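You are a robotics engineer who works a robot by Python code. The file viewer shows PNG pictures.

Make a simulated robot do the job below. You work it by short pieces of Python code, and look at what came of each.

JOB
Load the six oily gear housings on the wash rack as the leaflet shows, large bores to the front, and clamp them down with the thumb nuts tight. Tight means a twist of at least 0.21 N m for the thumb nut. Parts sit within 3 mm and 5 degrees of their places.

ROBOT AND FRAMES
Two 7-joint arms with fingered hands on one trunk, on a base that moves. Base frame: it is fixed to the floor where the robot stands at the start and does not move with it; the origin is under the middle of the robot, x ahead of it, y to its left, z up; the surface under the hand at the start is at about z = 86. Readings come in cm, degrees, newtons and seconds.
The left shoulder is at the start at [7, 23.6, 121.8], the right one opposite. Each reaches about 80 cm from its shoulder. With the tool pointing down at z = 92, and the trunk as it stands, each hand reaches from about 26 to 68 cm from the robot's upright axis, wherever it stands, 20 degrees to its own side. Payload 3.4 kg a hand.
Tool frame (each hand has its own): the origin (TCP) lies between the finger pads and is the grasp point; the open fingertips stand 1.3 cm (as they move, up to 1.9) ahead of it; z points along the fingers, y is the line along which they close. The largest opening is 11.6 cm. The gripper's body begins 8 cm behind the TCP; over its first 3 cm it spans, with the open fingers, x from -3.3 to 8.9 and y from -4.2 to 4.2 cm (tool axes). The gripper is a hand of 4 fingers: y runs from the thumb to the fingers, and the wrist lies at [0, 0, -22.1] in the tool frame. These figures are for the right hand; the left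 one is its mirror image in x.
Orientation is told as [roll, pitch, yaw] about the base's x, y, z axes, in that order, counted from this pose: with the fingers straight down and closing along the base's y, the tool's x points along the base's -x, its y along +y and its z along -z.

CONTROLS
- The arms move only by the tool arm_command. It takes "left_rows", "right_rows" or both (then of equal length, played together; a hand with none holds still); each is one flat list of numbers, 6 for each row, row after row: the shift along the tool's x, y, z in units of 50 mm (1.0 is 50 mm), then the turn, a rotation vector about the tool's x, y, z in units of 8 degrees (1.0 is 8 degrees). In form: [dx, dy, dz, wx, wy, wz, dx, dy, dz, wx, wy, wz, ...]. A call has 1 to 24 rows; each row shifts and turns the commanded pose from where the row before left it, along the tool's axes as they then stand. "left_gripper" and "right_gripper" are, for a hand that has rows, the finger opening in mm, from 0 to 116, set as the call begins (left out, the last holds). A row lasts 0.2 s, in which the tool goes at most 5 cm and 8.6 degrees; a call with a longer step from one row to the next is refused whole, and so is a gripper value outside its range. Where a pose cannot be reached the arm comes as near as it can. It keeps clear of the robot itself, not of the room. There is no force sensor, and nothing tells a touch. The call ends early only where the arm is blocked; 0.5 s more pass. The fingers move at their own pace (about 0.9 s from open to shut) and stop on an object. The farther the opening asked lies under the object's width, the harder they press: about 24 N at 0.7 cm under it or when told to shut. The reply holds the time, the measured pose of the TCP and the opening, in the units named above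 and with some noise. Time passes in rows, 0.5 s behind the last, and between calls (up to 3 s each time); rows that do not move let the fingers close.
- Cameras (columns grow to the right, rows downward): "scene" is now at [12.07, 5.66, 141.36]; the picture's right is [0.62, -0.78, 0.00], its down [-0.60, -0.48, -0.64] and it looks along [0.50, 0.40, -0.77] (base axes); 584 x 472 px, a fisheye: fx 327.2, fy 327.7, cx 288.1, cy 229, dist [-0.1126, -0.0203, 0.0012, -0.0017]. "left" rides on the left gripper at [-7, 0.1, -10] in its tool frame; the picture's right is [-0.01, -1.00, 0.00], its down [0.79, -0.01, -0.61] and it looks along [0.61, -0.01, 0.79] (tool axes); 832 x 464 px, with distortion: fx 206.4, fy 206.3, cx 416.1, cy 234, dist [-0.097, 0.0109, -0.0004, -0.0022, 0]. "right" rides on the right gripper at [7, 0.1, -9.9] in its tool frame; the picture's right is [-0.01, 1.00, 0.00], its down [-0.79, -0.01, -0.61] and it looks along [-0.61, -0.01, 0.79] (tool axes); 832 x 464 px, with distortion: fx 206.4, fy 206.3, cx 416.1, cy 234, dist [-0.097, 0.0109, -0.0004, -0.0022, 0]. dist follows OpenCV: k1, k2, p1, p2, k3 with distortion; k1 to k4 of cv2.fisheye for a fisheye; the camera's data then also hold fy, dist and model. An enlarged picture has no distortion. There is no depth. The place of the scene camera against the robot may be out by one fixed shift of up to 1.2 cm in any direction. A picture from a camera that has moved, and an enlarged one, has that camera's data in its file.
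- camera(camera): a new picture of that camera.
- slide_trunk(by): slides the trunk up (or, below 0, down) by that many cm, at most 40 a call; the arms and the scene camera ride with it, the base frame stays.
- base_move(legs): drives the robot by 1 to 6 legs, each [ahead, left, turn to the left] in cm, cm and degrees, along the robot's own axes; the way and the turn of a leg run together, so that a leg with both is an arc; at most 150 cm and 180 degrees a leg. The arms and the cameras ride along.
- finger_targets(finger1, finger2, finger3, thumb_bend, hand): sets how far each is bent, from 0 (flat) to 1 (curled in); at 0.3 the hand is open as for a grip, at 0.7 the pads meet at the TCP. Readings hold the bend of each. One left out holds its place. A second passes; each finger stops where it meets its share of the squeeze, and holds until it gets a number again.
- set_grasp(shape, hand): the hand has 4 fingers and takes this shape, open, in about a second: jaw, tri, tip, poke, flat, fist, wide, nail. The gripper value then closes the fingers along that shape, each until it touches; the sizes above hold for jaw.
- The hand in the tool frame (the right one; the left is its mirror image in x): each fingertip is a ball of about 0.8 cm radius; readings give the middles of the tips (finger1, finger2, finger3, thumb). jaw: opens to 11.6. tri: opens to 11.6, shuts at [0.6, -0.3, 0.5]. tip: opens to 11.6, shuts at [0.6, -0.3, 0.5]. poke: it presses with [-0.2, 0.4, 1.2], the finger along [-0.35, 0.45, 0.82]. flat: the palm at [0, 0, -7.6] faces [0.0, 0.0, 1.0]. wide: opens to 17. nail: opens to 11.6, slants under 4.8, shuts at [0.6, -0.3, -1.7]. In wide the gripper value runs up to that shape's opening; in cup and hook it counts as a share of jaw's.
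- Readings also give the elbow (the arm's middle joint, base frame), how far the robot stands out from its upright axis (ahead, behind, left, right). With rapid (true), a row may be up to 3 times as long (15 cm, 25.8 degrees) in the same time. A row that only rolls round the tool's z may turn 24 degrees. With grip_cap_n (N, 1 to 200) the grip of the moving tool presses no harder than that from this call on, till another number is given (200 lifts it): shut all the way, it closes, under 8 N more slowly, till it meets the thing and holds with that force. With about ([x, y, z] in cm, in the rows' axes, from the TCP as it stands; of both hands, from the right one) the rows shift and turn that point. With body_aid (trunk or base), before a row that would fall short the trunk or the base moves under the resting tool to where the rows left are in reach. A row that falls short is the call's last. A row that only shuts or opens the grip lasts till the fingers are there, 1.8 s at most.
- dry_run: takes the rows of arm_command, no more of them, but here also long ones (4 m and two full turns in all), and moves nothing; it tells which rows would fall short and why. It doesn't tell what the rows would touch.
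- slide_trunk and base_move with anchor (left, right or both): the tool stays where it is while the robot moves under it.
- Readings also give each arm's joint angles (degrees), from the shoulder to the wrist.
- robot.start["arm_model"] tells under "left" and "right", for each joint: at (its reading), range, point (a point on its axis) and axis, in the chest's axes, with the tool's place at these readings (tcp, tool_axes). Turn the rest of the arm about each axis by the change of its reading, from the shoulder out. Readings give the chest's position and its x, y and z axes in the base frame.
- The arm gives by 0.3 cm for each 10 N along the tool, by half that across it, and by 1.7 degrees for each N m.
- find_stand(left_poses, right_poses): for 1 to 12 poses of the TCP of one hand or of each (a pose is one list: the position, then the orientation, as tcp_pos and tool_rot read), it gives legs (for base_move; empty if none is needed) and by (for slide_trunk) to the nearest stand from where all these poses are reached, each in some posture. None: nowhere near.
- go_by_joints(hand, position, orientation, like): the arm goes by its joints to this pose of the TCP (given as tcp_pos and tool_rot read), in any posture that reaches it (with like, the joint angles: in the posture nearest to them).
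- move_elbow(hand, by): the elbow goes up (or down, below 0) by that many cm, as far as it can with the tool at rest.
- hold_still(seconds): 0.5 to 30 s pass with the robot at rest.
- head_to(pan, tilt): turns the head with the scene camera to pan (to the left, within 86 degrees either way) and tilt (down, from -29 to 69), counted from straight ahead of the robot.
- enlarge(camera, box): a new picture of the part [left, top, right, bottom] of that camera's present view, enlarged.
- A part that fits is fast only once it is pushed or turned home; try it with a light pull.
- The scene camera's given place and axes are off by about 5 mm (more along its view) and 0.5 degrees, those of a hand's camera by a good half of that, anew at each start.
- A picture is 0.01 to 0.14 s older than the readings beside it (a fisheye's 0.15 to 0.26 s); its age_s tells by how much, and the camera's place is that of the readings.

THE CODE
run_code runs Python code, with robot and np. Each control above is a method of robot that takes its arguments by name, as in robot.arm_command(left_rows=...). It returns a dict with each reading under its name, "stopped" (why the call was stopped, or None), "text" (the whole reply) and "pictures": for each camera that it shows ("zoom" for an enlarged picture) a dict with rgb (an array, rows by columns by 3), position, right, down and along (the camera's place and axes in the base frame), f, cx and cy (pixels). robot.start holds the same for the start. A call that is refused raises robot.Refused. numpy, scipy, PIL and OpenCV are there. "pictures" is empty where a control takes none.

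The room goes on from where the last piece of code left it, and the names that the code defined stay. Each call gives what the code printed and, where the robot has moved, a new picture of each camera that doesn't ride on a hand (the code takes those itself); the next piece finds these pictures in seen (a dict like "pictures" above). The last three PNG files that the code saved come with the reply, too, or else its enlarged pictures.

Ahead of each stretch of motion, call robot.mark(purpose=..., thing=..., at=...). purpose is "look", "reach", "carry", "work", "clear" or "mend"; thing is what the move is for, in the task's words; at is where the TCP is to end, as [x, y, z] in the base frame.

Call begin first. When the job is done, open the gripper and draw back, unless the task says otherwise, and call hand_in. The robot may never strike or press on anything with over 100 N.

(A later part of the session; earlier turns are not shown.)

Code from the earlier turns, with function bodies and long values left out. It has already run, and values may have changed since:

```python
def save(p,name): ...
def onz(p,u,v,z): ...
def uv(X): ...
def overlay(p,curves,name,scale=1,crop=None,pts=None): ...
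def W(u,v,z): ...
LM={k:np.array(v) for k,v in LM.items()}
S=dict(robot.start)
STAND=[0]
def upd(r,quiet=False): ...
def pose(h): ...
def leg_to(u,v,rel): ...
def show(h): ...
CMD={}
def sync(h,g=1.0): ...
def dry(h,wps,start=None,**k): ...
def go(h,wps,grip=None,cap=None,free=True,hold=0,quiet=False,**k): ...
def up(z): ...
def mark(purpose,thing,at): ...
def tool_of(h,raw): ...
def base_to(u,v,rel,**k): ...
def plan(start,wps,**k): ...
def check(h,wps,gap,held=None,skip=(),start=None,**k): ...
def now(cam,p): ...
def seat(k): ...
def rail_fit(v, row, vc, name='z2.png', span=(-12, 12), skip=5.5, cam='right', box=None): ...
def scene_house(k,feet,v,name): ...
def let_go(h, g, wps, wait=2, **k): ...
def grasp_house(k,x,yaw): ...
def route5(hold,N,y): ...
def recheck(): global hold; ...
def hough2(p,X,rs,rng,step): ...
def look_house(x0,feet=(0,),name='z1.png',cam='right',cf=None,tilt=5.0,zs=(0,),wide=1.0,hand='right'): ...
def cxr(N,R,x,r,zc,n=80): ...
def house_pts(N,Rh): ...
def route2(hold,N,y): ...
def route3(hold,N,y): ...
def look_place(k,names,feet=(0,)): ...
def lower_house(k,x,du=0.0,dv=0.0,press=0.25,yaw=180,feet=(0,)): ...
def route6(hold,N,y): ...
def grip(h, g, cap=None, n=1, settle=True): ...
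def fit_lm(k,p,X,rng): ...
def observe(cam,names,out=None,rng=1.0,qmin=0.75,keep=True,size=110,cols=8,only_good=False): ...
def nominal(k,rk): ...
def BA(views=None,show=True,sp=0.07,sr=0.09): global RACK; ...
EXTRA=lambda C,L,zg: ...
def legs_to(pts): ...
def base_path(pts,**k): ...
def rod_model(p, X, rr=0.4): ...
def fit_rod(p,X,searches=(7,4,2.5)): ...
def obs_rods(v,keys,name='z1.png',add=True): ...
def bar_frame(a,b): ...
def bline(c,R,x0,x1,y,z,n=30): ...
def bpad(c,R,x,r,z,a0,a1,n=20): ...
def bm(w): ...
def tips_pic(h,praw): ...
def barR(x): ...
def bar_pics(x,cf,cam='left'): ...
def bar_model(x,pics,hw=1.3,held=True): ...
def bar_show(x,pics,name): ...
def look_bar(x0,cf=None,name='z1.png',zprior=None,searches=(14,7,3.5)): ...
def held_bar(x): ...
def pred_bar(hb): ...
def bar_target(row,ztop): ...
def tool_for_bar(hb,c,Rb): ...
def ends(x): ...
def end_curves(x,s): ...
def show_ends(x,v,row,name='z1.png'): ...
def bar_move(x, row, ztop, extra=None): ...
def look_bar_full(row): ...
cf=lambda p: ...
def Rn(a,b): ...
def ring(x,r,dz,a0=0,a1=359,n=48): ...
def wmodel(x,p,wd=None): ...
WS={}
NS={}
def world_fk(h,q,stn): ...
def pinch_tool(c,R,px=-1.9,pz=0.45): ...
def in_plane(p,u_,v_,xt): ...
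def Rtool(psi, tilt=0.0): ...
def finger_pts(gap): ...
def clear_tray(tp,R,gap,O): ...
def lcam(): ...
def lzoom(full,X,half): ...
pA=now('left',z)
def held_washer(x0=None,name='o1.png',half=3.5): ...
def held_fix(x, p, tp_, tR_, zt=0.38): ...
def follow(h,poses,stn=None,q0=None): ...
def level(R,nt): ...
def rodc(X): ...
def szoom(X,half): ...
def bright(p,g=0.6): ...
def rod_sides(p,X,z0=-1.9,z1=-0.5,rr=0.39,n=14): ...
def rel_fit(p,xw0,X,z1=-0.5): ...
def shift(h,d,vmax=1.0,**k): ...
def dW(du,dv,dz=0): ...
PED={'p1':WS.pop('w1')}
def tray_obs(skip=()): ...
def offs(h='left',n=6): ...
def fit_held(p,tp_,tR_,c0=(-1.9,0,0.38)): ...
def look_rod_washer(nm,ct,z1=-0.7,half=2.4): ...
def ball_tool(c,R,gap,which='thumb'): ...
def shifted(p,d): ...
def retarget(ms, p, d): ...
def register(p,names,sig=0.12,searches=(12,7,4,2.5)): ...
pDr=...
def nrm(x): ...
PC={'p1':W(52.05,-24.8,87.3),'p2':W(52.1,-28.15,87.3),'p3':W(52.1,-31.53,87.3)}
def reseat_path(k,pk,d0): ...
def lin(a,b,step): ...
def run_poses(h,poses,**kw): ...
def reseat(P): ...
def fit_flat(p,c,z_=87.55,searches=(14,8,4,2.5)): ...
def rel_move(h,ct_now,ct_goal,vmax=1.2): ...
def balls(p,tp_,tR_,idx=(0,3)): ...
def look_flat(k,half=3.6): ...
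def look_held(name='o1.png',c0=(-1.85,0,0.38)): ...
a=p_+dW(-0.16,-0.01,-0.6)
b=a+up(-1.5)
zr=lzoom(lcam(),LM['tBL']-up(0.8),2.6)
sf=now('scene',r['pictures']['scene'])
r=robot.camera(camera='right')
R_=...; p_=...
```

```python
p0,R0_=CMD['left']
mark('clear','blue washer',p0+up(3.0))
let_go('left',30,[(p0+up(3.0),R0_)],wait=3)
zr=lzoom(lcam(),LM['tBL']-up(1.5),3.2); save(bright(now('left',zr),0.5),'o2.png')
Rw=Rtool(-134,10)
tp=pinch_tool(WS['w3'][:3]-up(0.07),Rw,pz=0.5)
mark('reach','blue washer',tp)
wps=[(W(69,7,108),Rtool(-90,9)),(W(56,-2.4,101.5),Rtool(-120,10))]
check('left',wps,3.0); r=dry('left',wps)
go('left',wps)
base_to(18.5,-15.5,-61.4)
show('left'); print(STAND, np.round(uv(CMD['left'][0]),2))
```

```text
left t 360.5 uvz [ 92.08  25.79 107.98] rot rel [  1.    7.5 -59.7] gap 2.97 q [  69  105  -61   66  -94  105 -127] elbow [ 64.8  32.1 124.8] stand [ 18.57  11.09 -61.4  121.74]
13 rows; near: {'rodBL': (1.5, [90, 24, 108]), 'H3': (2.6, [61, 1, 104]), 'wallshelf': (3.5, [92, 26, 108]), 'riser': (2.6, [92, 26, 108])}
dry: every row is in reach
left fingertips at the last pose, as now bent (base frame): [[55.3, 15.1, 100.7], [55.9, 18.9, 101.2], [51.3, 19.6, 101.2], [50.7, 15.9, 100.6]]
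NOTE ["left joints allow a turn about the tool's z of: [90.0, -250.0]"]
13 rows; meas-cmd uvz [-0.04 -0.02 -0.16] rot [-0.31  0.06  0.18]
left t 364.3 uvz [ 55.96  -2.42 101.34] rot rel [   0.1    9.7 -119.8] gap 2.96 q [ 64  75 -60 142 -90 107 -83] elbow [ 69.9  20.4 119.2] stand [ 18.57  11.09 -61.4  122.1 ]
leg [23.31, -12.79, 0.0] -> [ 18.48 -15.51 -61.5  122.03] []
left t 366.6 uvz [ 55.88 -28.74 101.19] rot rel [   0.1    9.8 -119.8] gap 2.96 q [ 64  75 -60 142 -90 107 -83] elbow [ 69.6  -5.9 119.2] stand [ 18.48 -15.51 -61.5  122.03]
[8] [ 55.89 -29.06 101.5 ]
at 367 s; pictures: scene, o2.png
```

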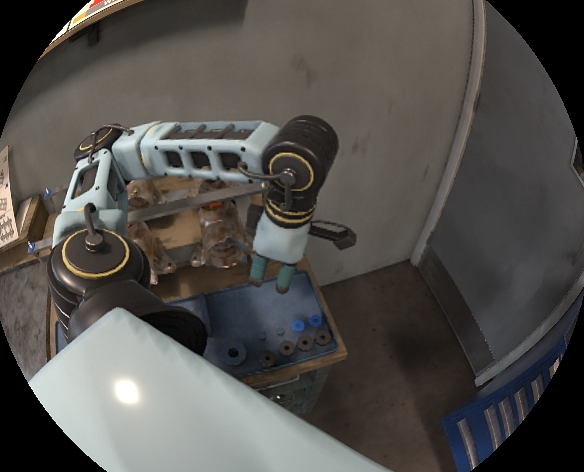

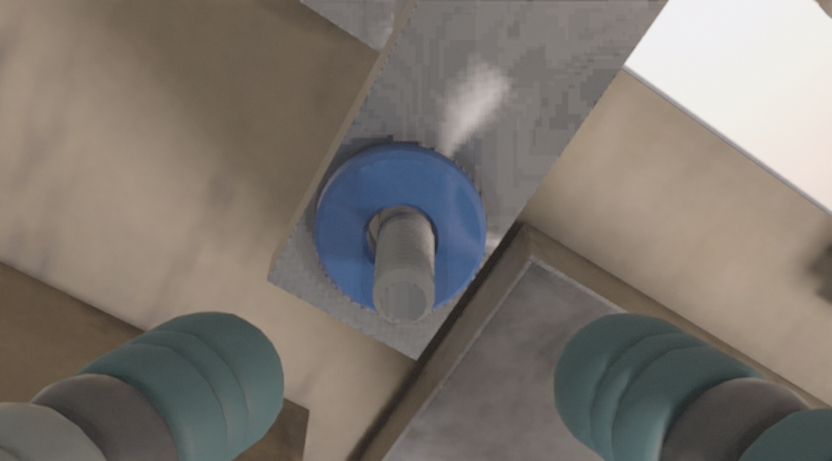

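```python
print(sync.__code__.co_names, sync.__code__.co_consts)
WS['w3']=np.r_[W(52.04,-31.53,87.55),0,0]; WS['w4']=np.r_[W(52.15,-34.93,87.55),0,0]
for k in PED: PED[k]=PC[k]
O=tray_obs(('w3',))
for psi in range(-150,-120,4):
    R=Rtool(psi,10); t2=pinch_tool(WS['w3'][:3]-up(0.07),R,pz=0.5)
    res=clear_tray(t2,R,3.0,O); k=min(res,key=res.get); print(psi,k,round(res[k],2),end=' | ')
print()
p_,R_=pose('left'); CMD['left']=(CMD['left'][0]+0.7*(p_+up(0.1)-CMD['left'][0]),CMD['left'][1])
Rw=Rtool(-137,10)
tp=pinch_tool(WS['w3'][:3]-up(0.07),Rw,pz=0.5)
go('left',[(tp+up(2.0),Rw)])
ct=look_flat('w3',5)
```

```text
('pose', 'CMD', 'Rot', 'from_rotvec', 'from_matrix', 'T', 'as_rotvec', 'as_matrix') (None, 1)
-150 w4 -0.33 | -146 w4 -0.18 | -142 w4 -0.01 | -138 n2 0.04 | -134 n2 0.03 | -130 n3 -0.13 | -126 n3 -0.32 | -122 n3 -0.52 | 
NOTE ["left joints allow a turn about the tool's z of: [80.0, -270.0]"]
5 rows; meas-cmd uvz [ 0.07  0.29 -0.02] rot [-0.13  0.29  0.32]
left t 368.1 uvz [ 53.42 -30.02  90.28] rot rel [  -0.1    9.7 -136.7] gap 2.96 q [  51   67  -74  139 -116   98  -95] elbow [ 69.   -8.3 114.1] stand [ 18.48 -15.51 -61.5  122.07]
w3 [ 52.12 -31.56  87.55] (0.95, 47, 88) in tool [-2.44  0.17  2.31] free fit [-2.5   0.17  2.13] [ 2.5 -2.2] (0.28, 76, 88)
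at 368 s; pictures: scene, o1.png
```

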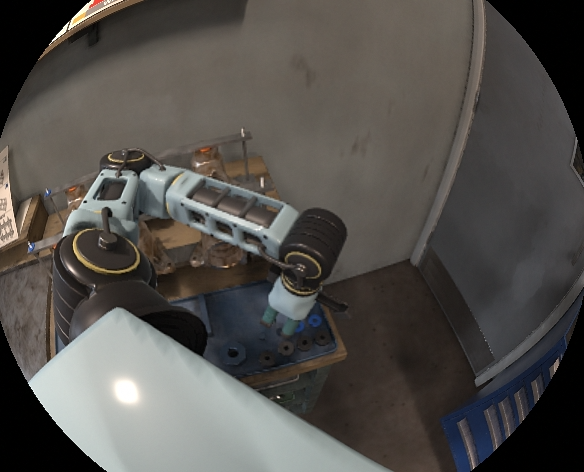

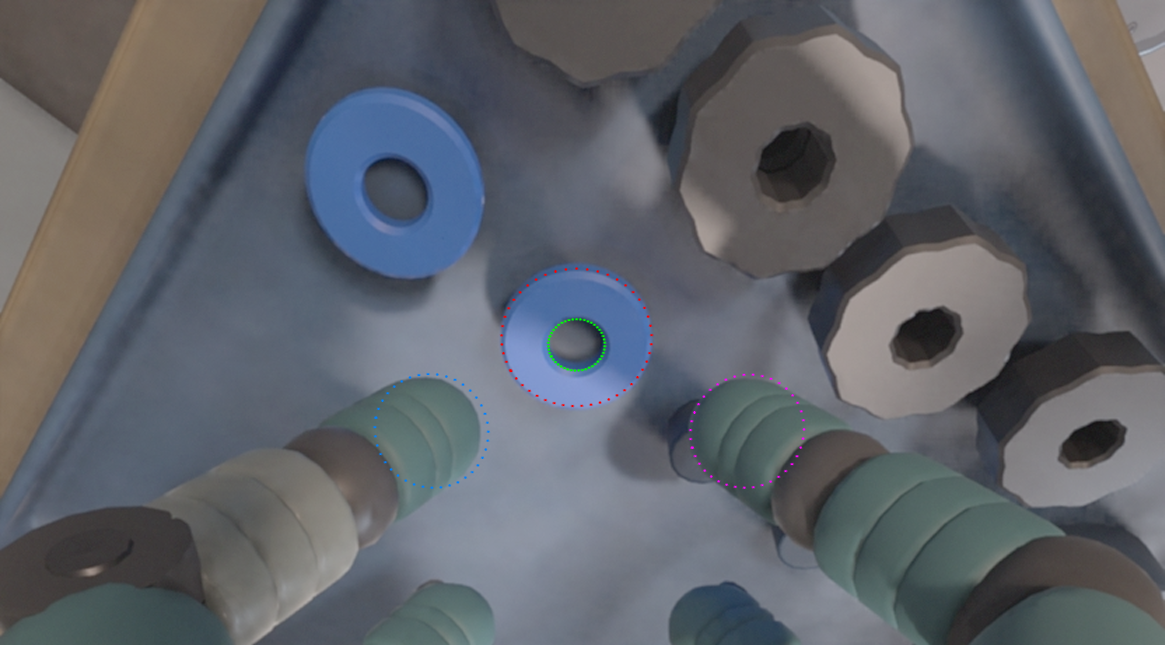

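```python
GOAL=np.array([-1.76,0,0.42])
rel_move('left',ct,GOAL)
ct=look_flat('w3')
```

```text
NOTE ["left joints allow a turn about the tool's z of: [80.0, -280.0]"]
2 rows; meas-cmd uvz [-0.01  0.09 -0.16] rot [-0.2   0.22  0.2 ]
left t 368.9 uvz [ 53.21 -30.58  88.17] rot rel [   0.     9.7 -136.8] gap 2.96 q [  49   65  -76  136 -119   96  -95] elbow [ 68.9  -8.9 113.5] stand [ 18.48 -15.51 -61.5  122.07]
w3 [ 52.01 -31.52  87.55] (0.51, 41, 64) in tool [-1.62 -0.06  0.44] free fit [-1.71 -0.05  0.24] [ 1.9 -1.2] (0.36, 67, 88)
at 369 s; pictures: scene, o1.png
```

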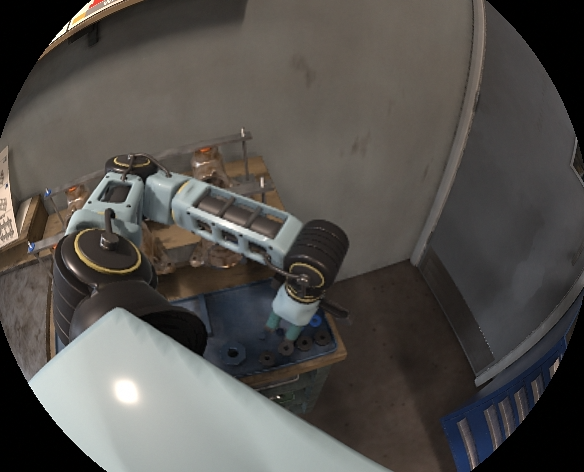

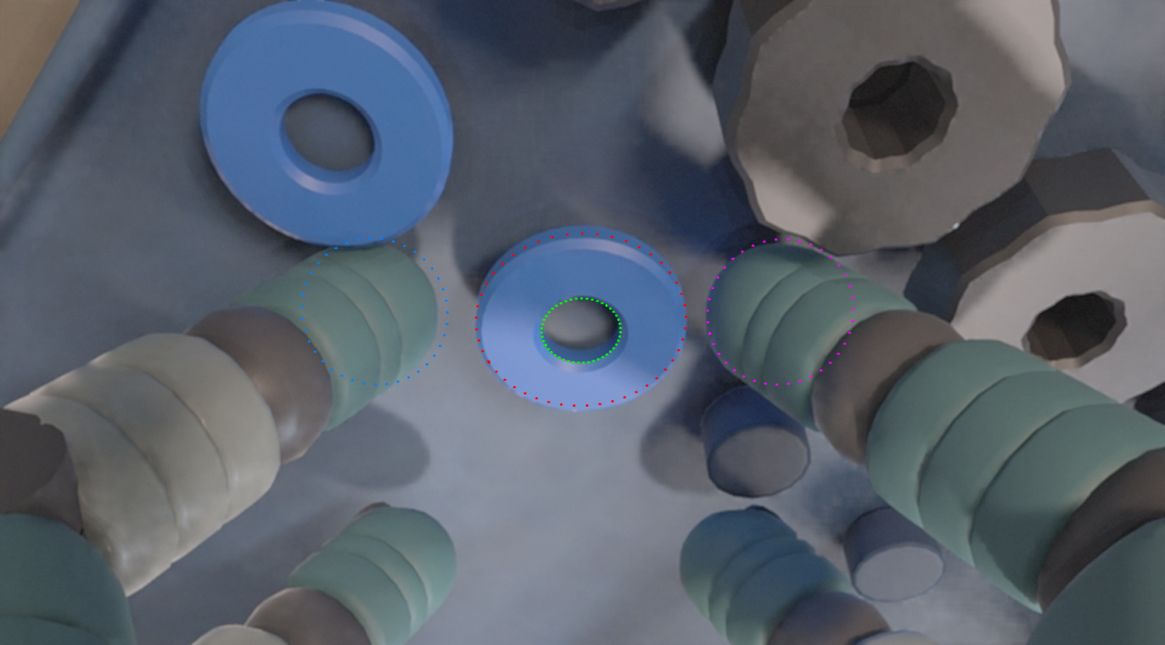

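```python
def pinch_lift(ct,thing,dest):
    p_,R_=CMD['left']
    d=np.array(ct)-GOAL; d[0]-=d[2]*0.49; d[2]=0
    pn=p_+R_@d
    print('corr',np.round(d,2))
    run_poses('left',[(pn,R_)]*8,left_gripper=0,grip_cap_n=5)
    print(S['time'],S['left_fingertips'])
    mark('carry',thing,dest)
    shift('left',up(2.4),0.8)
pinch_lift(ct,'blue washer',LM['tBR']+up(1))
ct,nt=look_held()
```

```text
corr [ 0.13 -0.06  0.  ]
370.6 [[-1.93, 1.78, 0.42], [1.89, 0.64, 0.47], [1.87, -0.64, 0.35], [-1.87, -1.66, 0.42]]
NOTE ["left joints allow a turn about the tool's z of: [80.0, -270.0]"]
4 rows; meas-cmd uvz [-0.07  0.12 -0.09] rot [-0.35  0.22  0.18]
left t 371.9 uvz [ 53.19 -30.42  90.66] rot rel [   0.1    9.6 -136.8] gap 1.29 q [  52   66  -73  139 -115   98  -94] elbow [ 69.   -8.6 114.4] stand [ 18.48 -15.51 -61.5  122.06]
[0.5 1.5] ((0.22, 55, 71),) in tool [-1.8   0.16  0.04] [-1.63  0.15  0.38] [ 0.18  0.02 -0.98] [[-1.93, 1.78, 0.42], [1.89, 0.64, 0.47], [1.87, -0.64, 0.35], [-1.87, -1.66, 0.42]]
at 372 s; pictures: scene, o1.png
```

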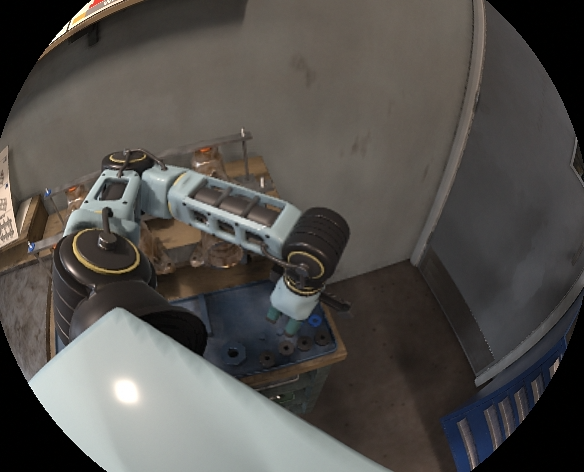

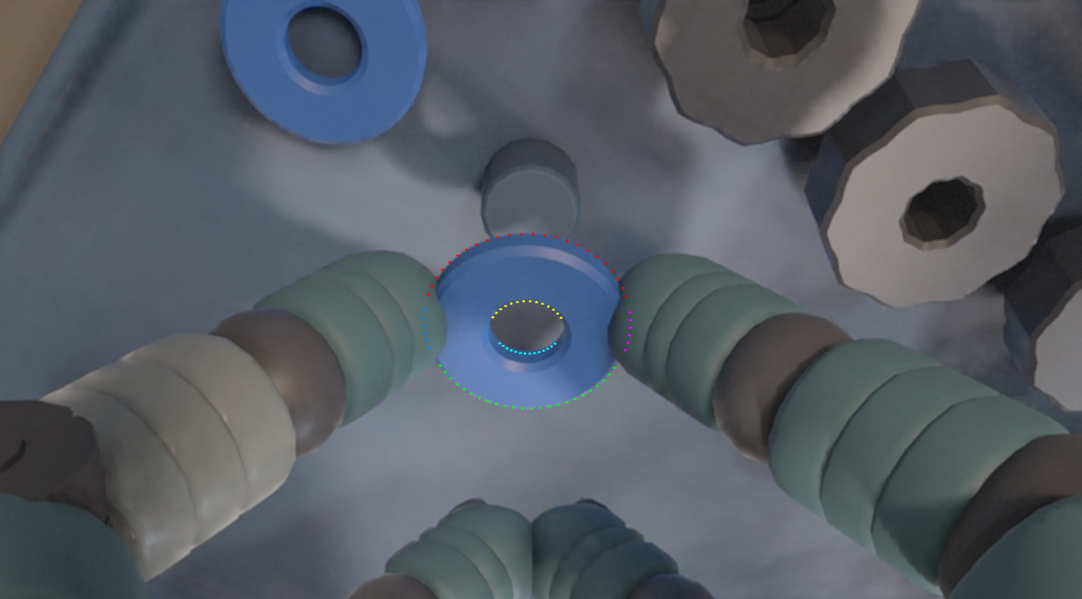

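```python
PED['p3']=PC['p3']; WS.pop('w3')
ct=np.array([-1.70,0.15,0.24])
R=level(Rtool(-100,10),nt); t_=LM['tBR']+up(1.25)-R@ct-dW(0,0.1)
wps=[(W(58,-30,101),Rtool(-125,9)),(W(69,-28.5,108.6),Rtool(-110,8)),(t_+up(0.9)+dW(-3,0),R),(t_,R,2.0)]
check('left',wps,2.0); r=dry('left',wps)
assert 'every row' in r['text']
mark('carry','blue washer',LM['tBR']-up(0.8)-R@ct)
go('left',wps,acc=1.2)
print(S['left_fingertips'])
cw,Xr,ct2,nt2,s=look_rod_washer('tBR',ct,z1=-1.0)
```

```text
14 rows; near: {'rodFR': (1.7, [72, -29, 108]), 'rodBR': (0.8, [93, -30, 107])}
dry: every row is in reach
left fingertips at the last pose, as now bent (base frame): [[99.8, 3.4, 106.3], [97.9, 6.9, 107.0], [96.8, 6.6, 106.9], [96.5, 2.8, 106.3]]
NOTE ["left joints allow a turn about the tool's z of: [20.0, -320.0]"]
15 rows; meas-cmd uvz [-0.12  0.3   0.09] rot [-0.16  0.15  0.37]
left t 375.4 uvz [ 93.21 -29.59 107.19] rot rel [  1.3  10.1 -99.4] gap 1.28 q [  83   60  -59   50 -119  111 -145] elbow [ 69.9 -13.4 121.6] stand [ 18.48 -15.51 -61.5  121.95]
[[-1.93, 1.78, 0.42], [1.89, 0.64, 0.47], [1.87, -0.64, 0.35], [-1.87, -1.66, 0.42]]
washer [ 93.18 -31.36 106.87] [-0.8 -0.7] (0.42, 49, 71) tool [-1.84  0.16 -0.02] fixed [ 93.22 -31.09 106.51]
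rod [ 93.35 -31.45 105.32] (array([-0.14,  0.39]), (0.13, 25, 26)) lateral -0.19 along 0.33
at 375 s; pictures: scene, o1.png
```

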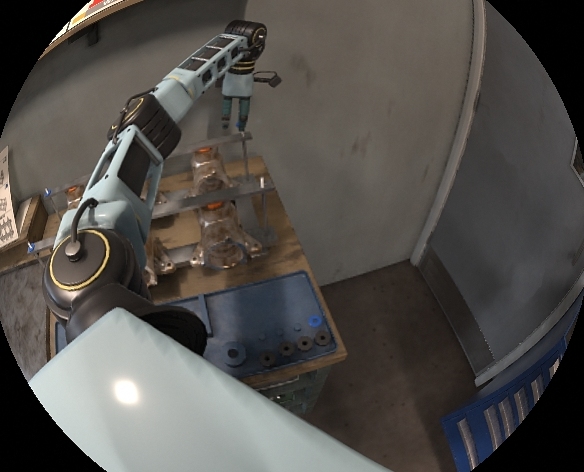

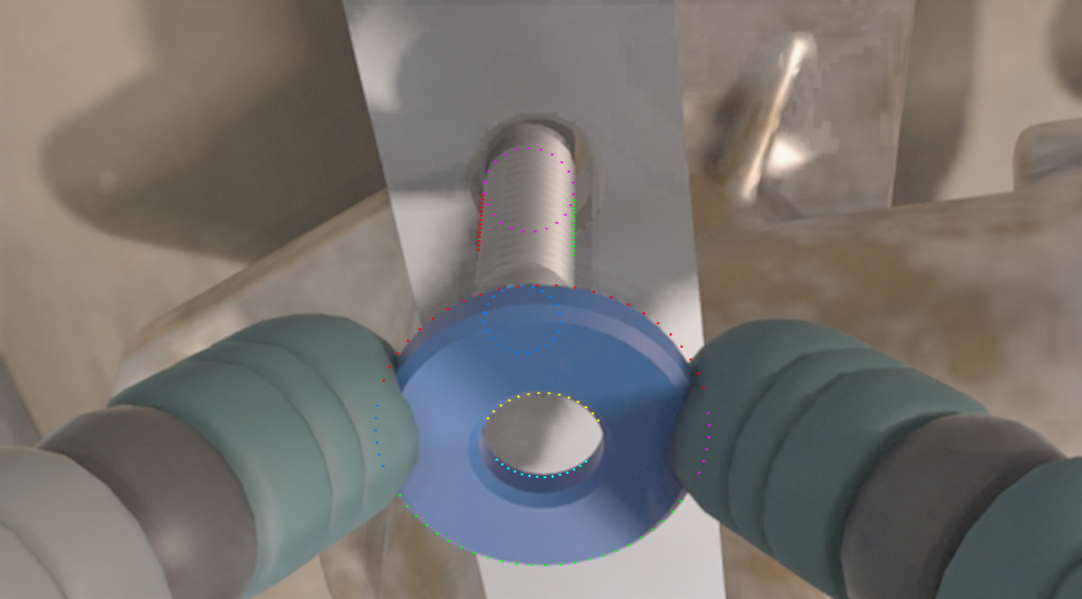

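```python
ps_=szoom(LM['tBR']+up(0.5),2.5)
xa=np.r_[W(93.18,-31.36,106.87),0,0]; xb=np.r_[cw,0,0]
overlay(bright(ps_,0.8),[ring(xa,1.2,0),ring(xb,1.2,0)]+rodc(Xr),'o2.png',scale=2)
```

```text
at 375 s; pictures: o2.png
```

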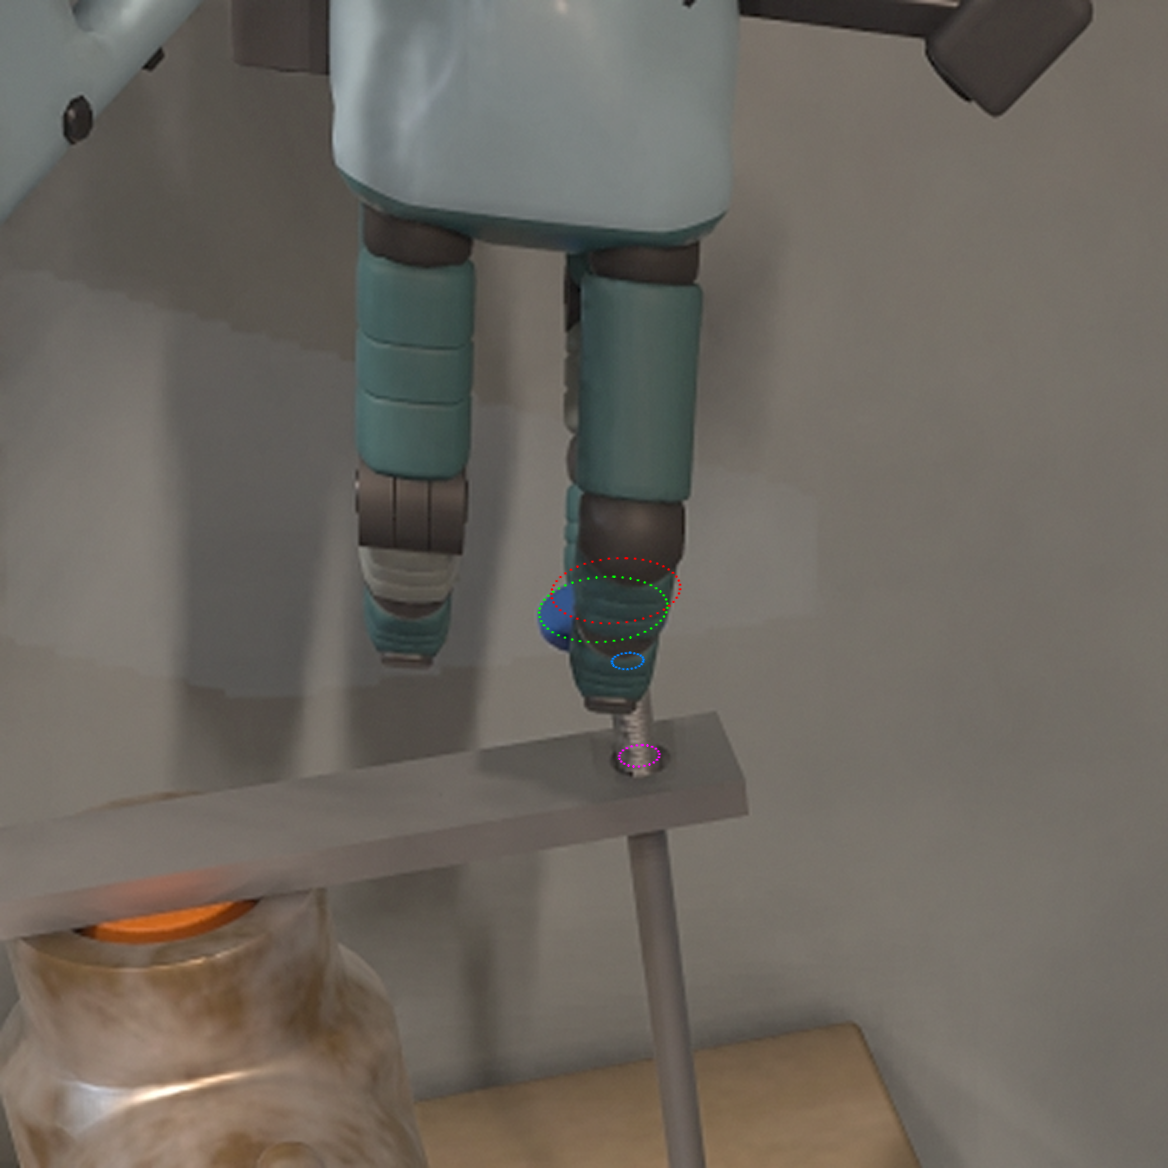

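```python
p_,R_=CMD['left']; a=p_+dW(0.14,-0.33,-0.45); b=a+up(-0.4)
run_poses('left',[(q,R_) for q in lin(p_,a,0.35)+lin(a,b,0.4)]); show('left')
zr=lzoom(lcam(),LM['tBR'],2.2); p=now('left',zr); tp_,tR_=tool_of('left',zr)
xw=np.r_[tp_+tR_@ct2,0,0]
overlay(bright(p,0.6),[ring(xw,0.47,0),ring(xw,0.47,-0.25)]+rodc(Xr),'o1.png',scale=1.3); print(np.round(uv(xw[:3]),2))
```

```text
left t 377.2 uvz [ 93.27 -29.87 106.17] rot rel [  1.4  10.1 -99.4] gap 1.28 q [  82   60  -59   49 -119  110 -145] elbow [ 69.8 -13.8 121.1] stand [ 18.48 -15.51 -61.5  121.95]
[ 93.23 -31.52 105.54]
at 377 s; pictures: scene, o1.png
```

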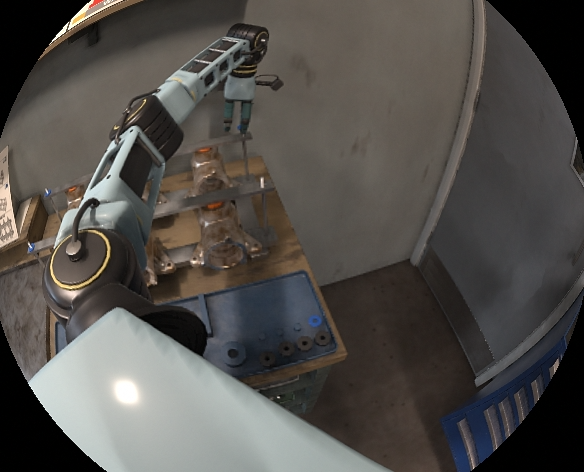

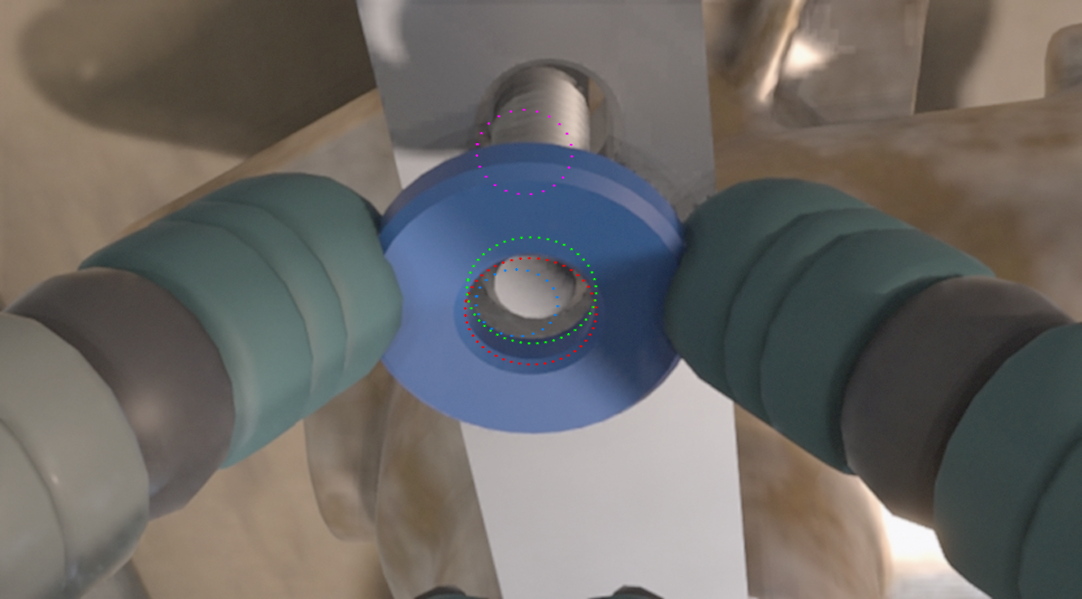

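```python
shift('left',dW(-0.02,-0.02,-1.2),0.5)
zr=lzoom(lcam(),LM['tBR']-up(0.8),2.6); save(bright(now('left',zr),0.6),'o2.png')
cur=[np.array([W(u_,v_,z_) for u_ in np.linspace(47,60,40)]) for v_,z_ in [(-37.0,87.0),(-37.5,87.0),(-38,87.0),(-37,86.5)]]
cur+=[np.array([W(u_,v_,z_) for v_ in np.linspace(-37,-20,40)]) for u_,z_ in [(45.5,87.0),(45,87.0)]]
overlay(bright(pA,0.6),cur,'o1.png',scale=1.6)
overlay(bright(pDr,0.6),cur,'o3.png',scale=1.6)
```

```text
NOTE ["left joints allow a turn about the tool's z of: [20.0, -320.0]"]
3 rows; meas-cmd uvz [-0.11  0.32 -0.  ] rot [-0.17  0.06  0.25]
left t 378.2 uvz [ 93.33 -29.92 105.05] rot rel [  1.4  10.1 -99.5] gap 1.28 q [  80   60  -59   50 -118  108 -145] elbow [ 69.9 -13.5 120.7] stand [ 18.48 -15.51 -61.5  121.95]
at 378 s; pictures: scene, o2.png, o1.png, o3.png
```

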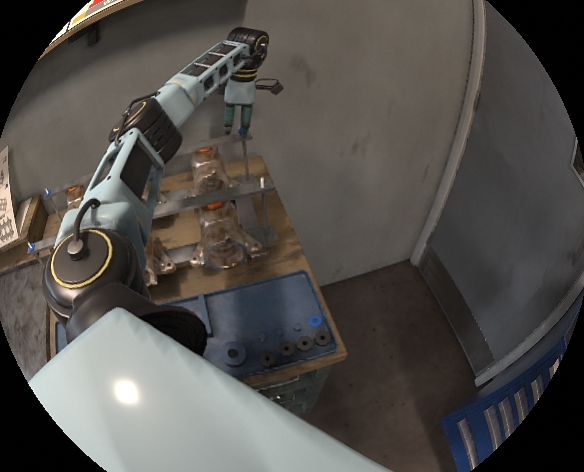

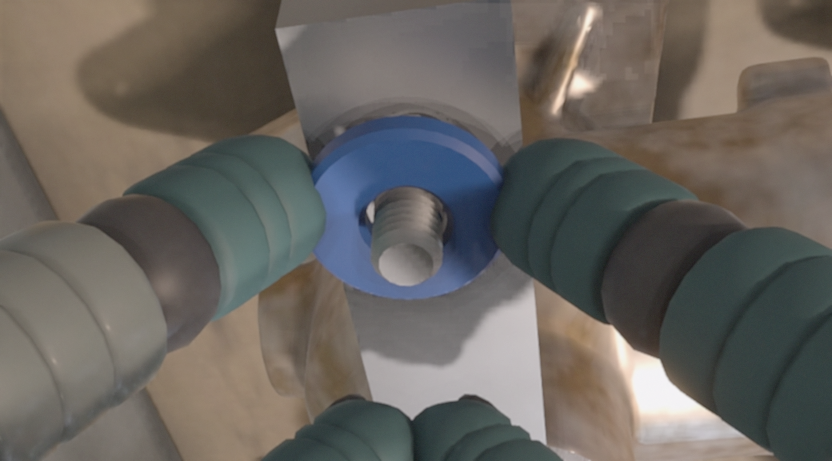

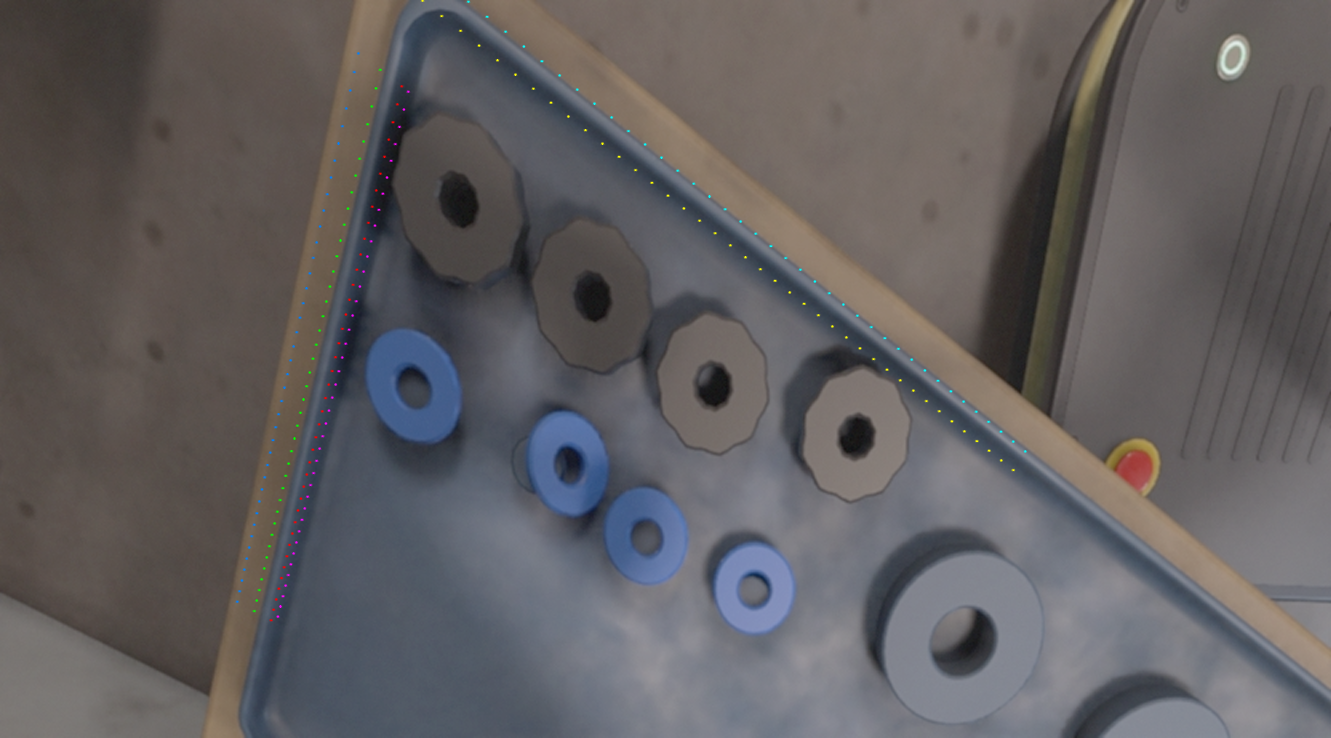

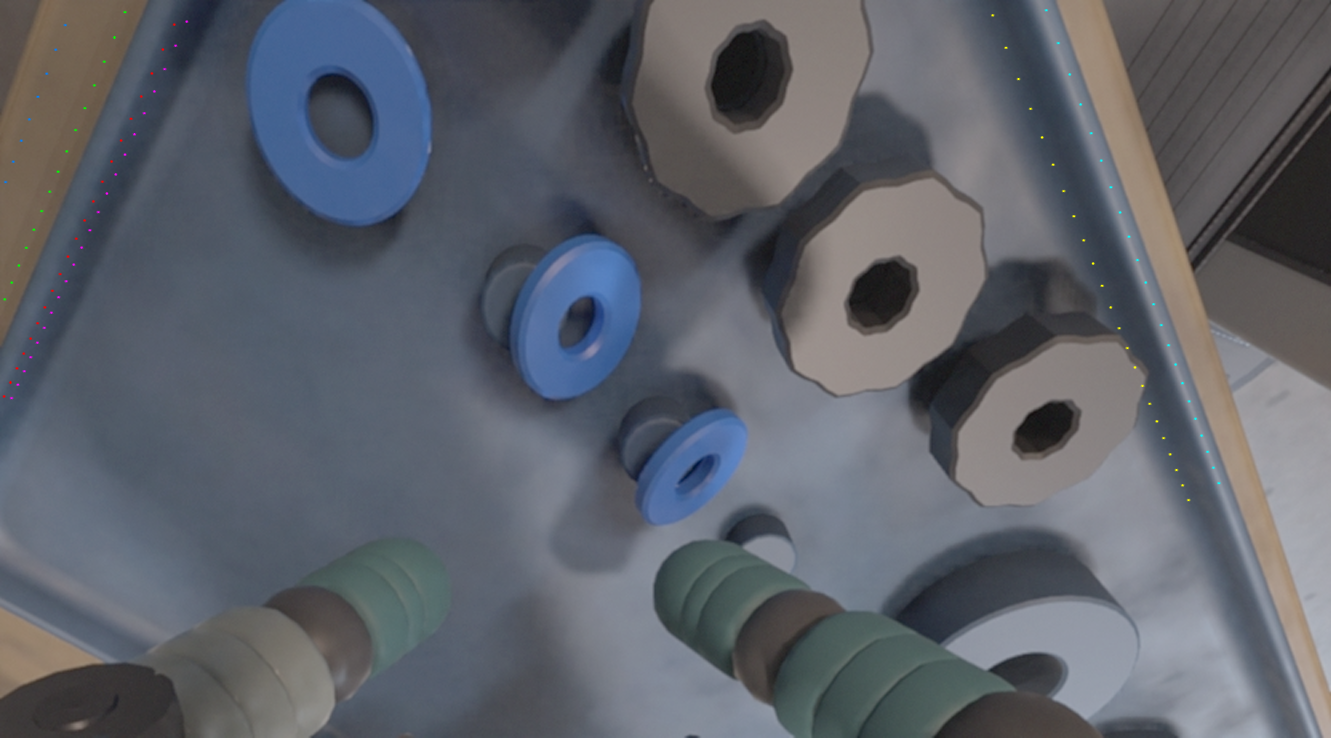

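```python
O=tray_obs(('w4',))
for i,u_ in enumerate(np.arange(46,58,0.3)):
    c_=W(u_,-37.3,0); O['rim%d'%i]=(c_[0],c_[1],0.27,87.0)
best=None
for psi in range(-140,-116,3):
    R=Rtool(psi,8); t2=pinch_tool(WS['w4'][:3]-up(0.07),R,pz=0.5)
    res=clear_tray(t2,R,3.0,O); k=min(res,key=res.get); print(psi,k,round(res[k],2),end=' | ')
    if best is None or res[k]>best[0]: best=(res[k],psi)
print(best)
Rw=Rtool(best[1],8)
tp=pinch_tool(WS['w4'][:3]-up(0.07),Rw,pz=0.5)-dW(0,0.2)
p0,R0_=CMD['left']
mark('clear','blue washer',p0+up(3.2))
let_go('left',30,[(p0+up(3.2),R0_)],wait=3)
zr=lzoom(lcam(),LM['tBR']-up(1.5),3.2); save(bright(now('left',zr),0.6),'o2.png')
wps=[(W(69,-30,108.6),Rtool(-112,8)),(W(58,-32,101),Rtool(-125,8)),(tp+up(2.0),Rw)]
check('left',wps,3.0); r=dry('left',wps); assert 'every row' in r['text']
mark('reach','blue washer',tp)
go('left',wps)
ct=look_flat('w4',5)
```

```text
-140 rim25 -0.21 | -137 rim26 -0.16 | -134 rim26 -0.11 | -131 p3 -0.04 | -128 n4 -0.1 | -125 n4 -0.24 | -122 n4 -0.38 | -119 n4 -0.52 | (np.float64(-0.0393041089193652), -131)
left t 380.6 uvz [ 93.44 -30.   108.29] rot rel [  1.4  10.1 -99.4] gap 3.12 q [  85   58  -60   47 -120  112 -147] elbow [ 69.6 -14.5 122.2] stand [ 18.48 -15.51 -61.5  121.95]
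14 rows; near: {'rodFR': (1.8, [77, -30, 108]), 'rodBR': (1.7, [91, -30, 108]), 'wallshelf': (3.9, [93, -30, 108])}
dry: every row is in reach
left fingertips at the last pose, as now bent (base frame): [[63.2, -15.5, 89.5], [64.5, -11.9, 90.1], [60.2, -10.3, 90.1], [58.9, -13.9, 89.5]]
NOTE ["left joints allow a turn about the tool's z of: [80.0, -270.0]"]
14 rows; meas-cmd uvz [-0.15  0.14  0.12] rot [-0.35 -0.09 -0.04]
left t 384.5 uvz [ 53.19 -33.62  90.36] rot rel [   0.3    7.8 -131. ] gap 3.12 q [  56   62  -75  133 -112   97  -90] elbow [ 68.9 -10.9 113.8] stand [ 18.48 -15.51 -61.5  121.77]
w4 [ 52.3  -35.    87.55] (0.83, 50, 88) in tool [-2.08  0.04  2.53] free fit [-2.13  0.04  2.37] [ 3.  -1.7] (0.38, 73, 88)
at 384 s; pictures: scene, o2.png, o1.png
```

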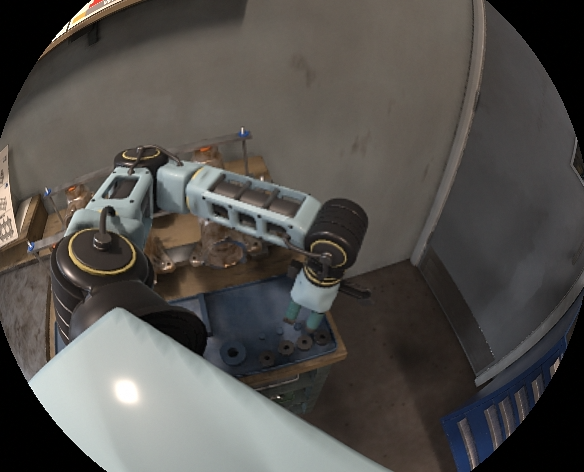

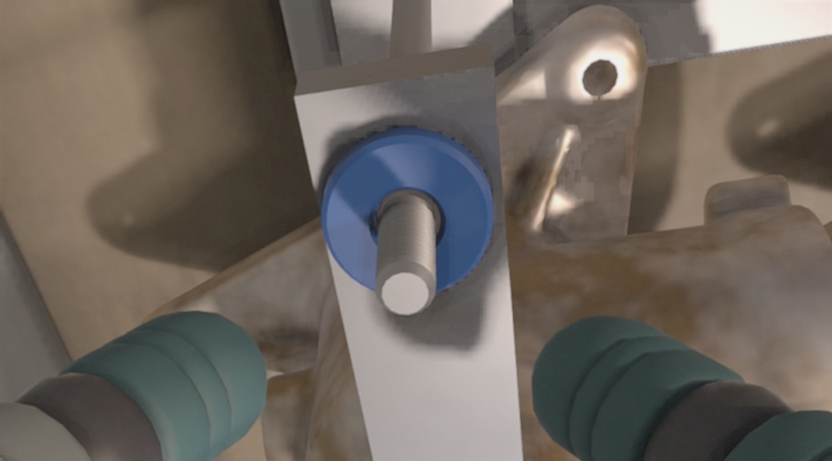

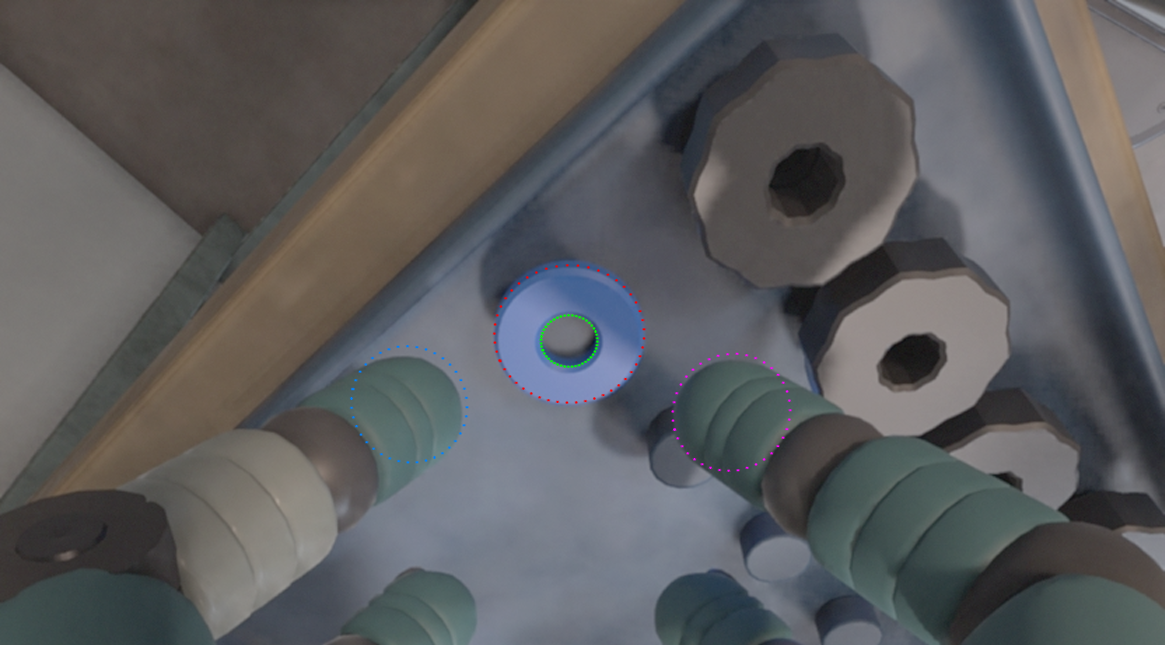

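```python
GOAL=np.array([-1.83,0.0,0.42])
rel_move('left',ct-np.array([0.03,0,0.08]),GOAL+np.array([0,0.06,0]))
ct=look_flat('w4')
```

```text
NOTE ["left joints allow a turn about the tool's z of: [80.0, -270.0]"]
2 rows; meas-cmd uvz [-0.    0.32  0.12] rot [-0.35 -0.09  0.16]
left t 385.5 uvz [ 53.32 -33.42  88.31] rot rel [   0.3    7.8 -130.8] gap 2.96 q [  54   61  -77  131 -116   94  -91] elbow [ 68.7 -10.8 113. ] stand [ 18.48 -15.51 -61.5  121.73]
w4 [ 52.15 -34.9   87.55] (0.57, 39, 64) in tool [-1.94  0.06  0.51] free fit [-2.04  0.07  0.27] [ 2.3 -1.2] (0.4, 65, 88)
at 385 s; pictures: scene, o1.png
```

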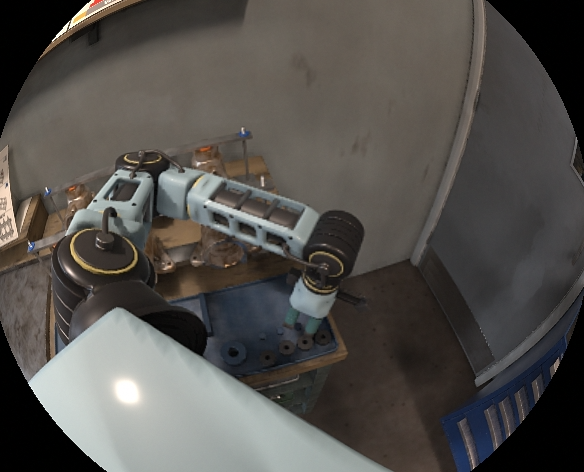

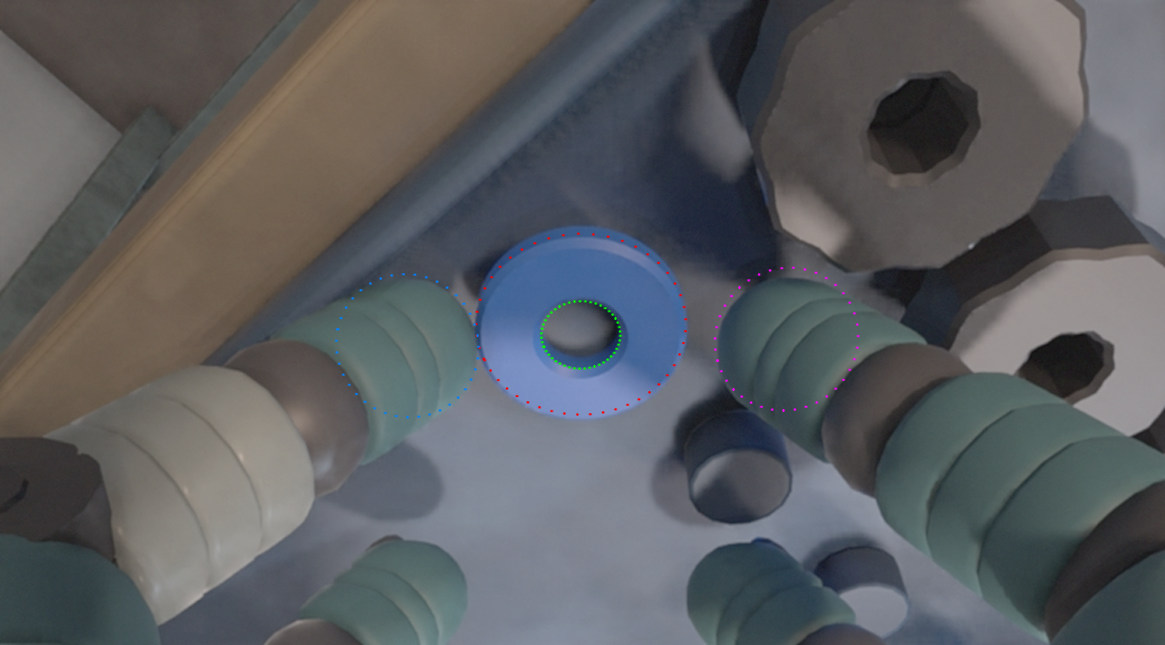

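```python
pinch_lift(ct+np.array([-0.04,-0.08,0]),'blue washer',LM['tFR']+up(1))
ct,nt=look_held()
```

```text
corr [-0.2  -0.02  0.  ]
387.8 [[-1.94, 1.56, 0.46], [1.86, 0.76, 0.31], [1.86, -0.58, 0.33], [-1.93, -2.03, 0.43]]
NOTE ["left joints allow a turn about the tool's z of: [80.0, -270.0]"]
4 rows; meas-cmd uvz [ 0.11  0.11 -0.12] rot [-0.41 -0.17  0.15]
left t 389.1 uvz [ 53.3  -33.77  90.44] rot rel [   0.4    7.8 -130.8] gap 1.53 q [  56   61  -75  133 -112   97  -90] elbow [ 68.8 -11.4 114. ] stand [ 18.48 -15.52 -61.5  121.73]
[ 4.8 -3.5] ((0.49, 55, 79),) in tool [-2.1  -0.12  0.28] [-2.05 -0.12  0.38] [ 0.03  0.01 -1.  ] [[-1.87, 1.61, 0.4], [1.86, 0.76, 0.31], [1.86, -0.58, 0.33], [-1.96, -1.98, 0.38]]
at 389 s; pictures: scene, o1.png
```

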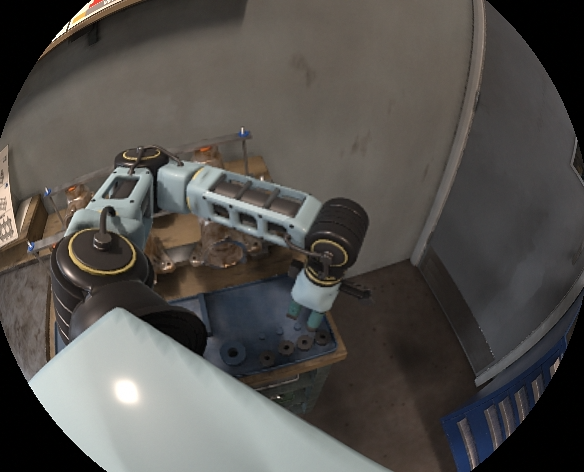

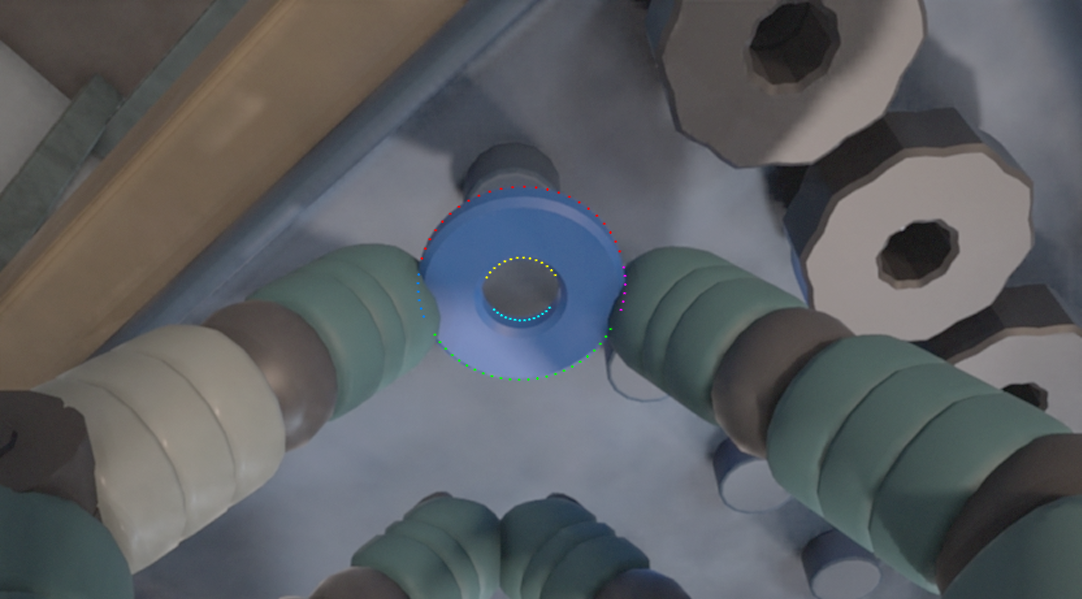

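```python
PED['p4']=W(52.15,-34.92,87.3); WS.pop('w4')
go('left',[(W(55.5,-30.5,93.5),Rtool(-127,5))],acc=1.2)
ct,nt=look_held(c0=ct)
```

```text
NOTE ["left joints allow a turn about the tool's z of: [80.0, -260.0]"]
4 rows; meas-cmd uvz [-0.01  0.05 -0.15] rot [-0.04 -0.22  0.18]
left t 390.5 uvz [ 55.49 -30.45  93.35] rot rel [   0.2    5.1 -126.8] gap 1.53 q [  56   75  -70  140 -106   93  -92] elbow [ 69.4  -5.4 117. ] stand [ 18.48 -15.52 -61.5  121.73]
[ 0.9 -1.5] ((0.31, 60, 78),) in tool [-2.13 -0.1   0.25] [-2.06 -0.11  0.38] [ 0.05 -0.01 -1.  ] [[-1.87, 1.61, 0.4], [1.86, 0.76, 0.31], [1.86, -0.58, 0.33], [-1.96, -1.98, 0.38]]
at 390 s; pictures: scene, o1.png
```

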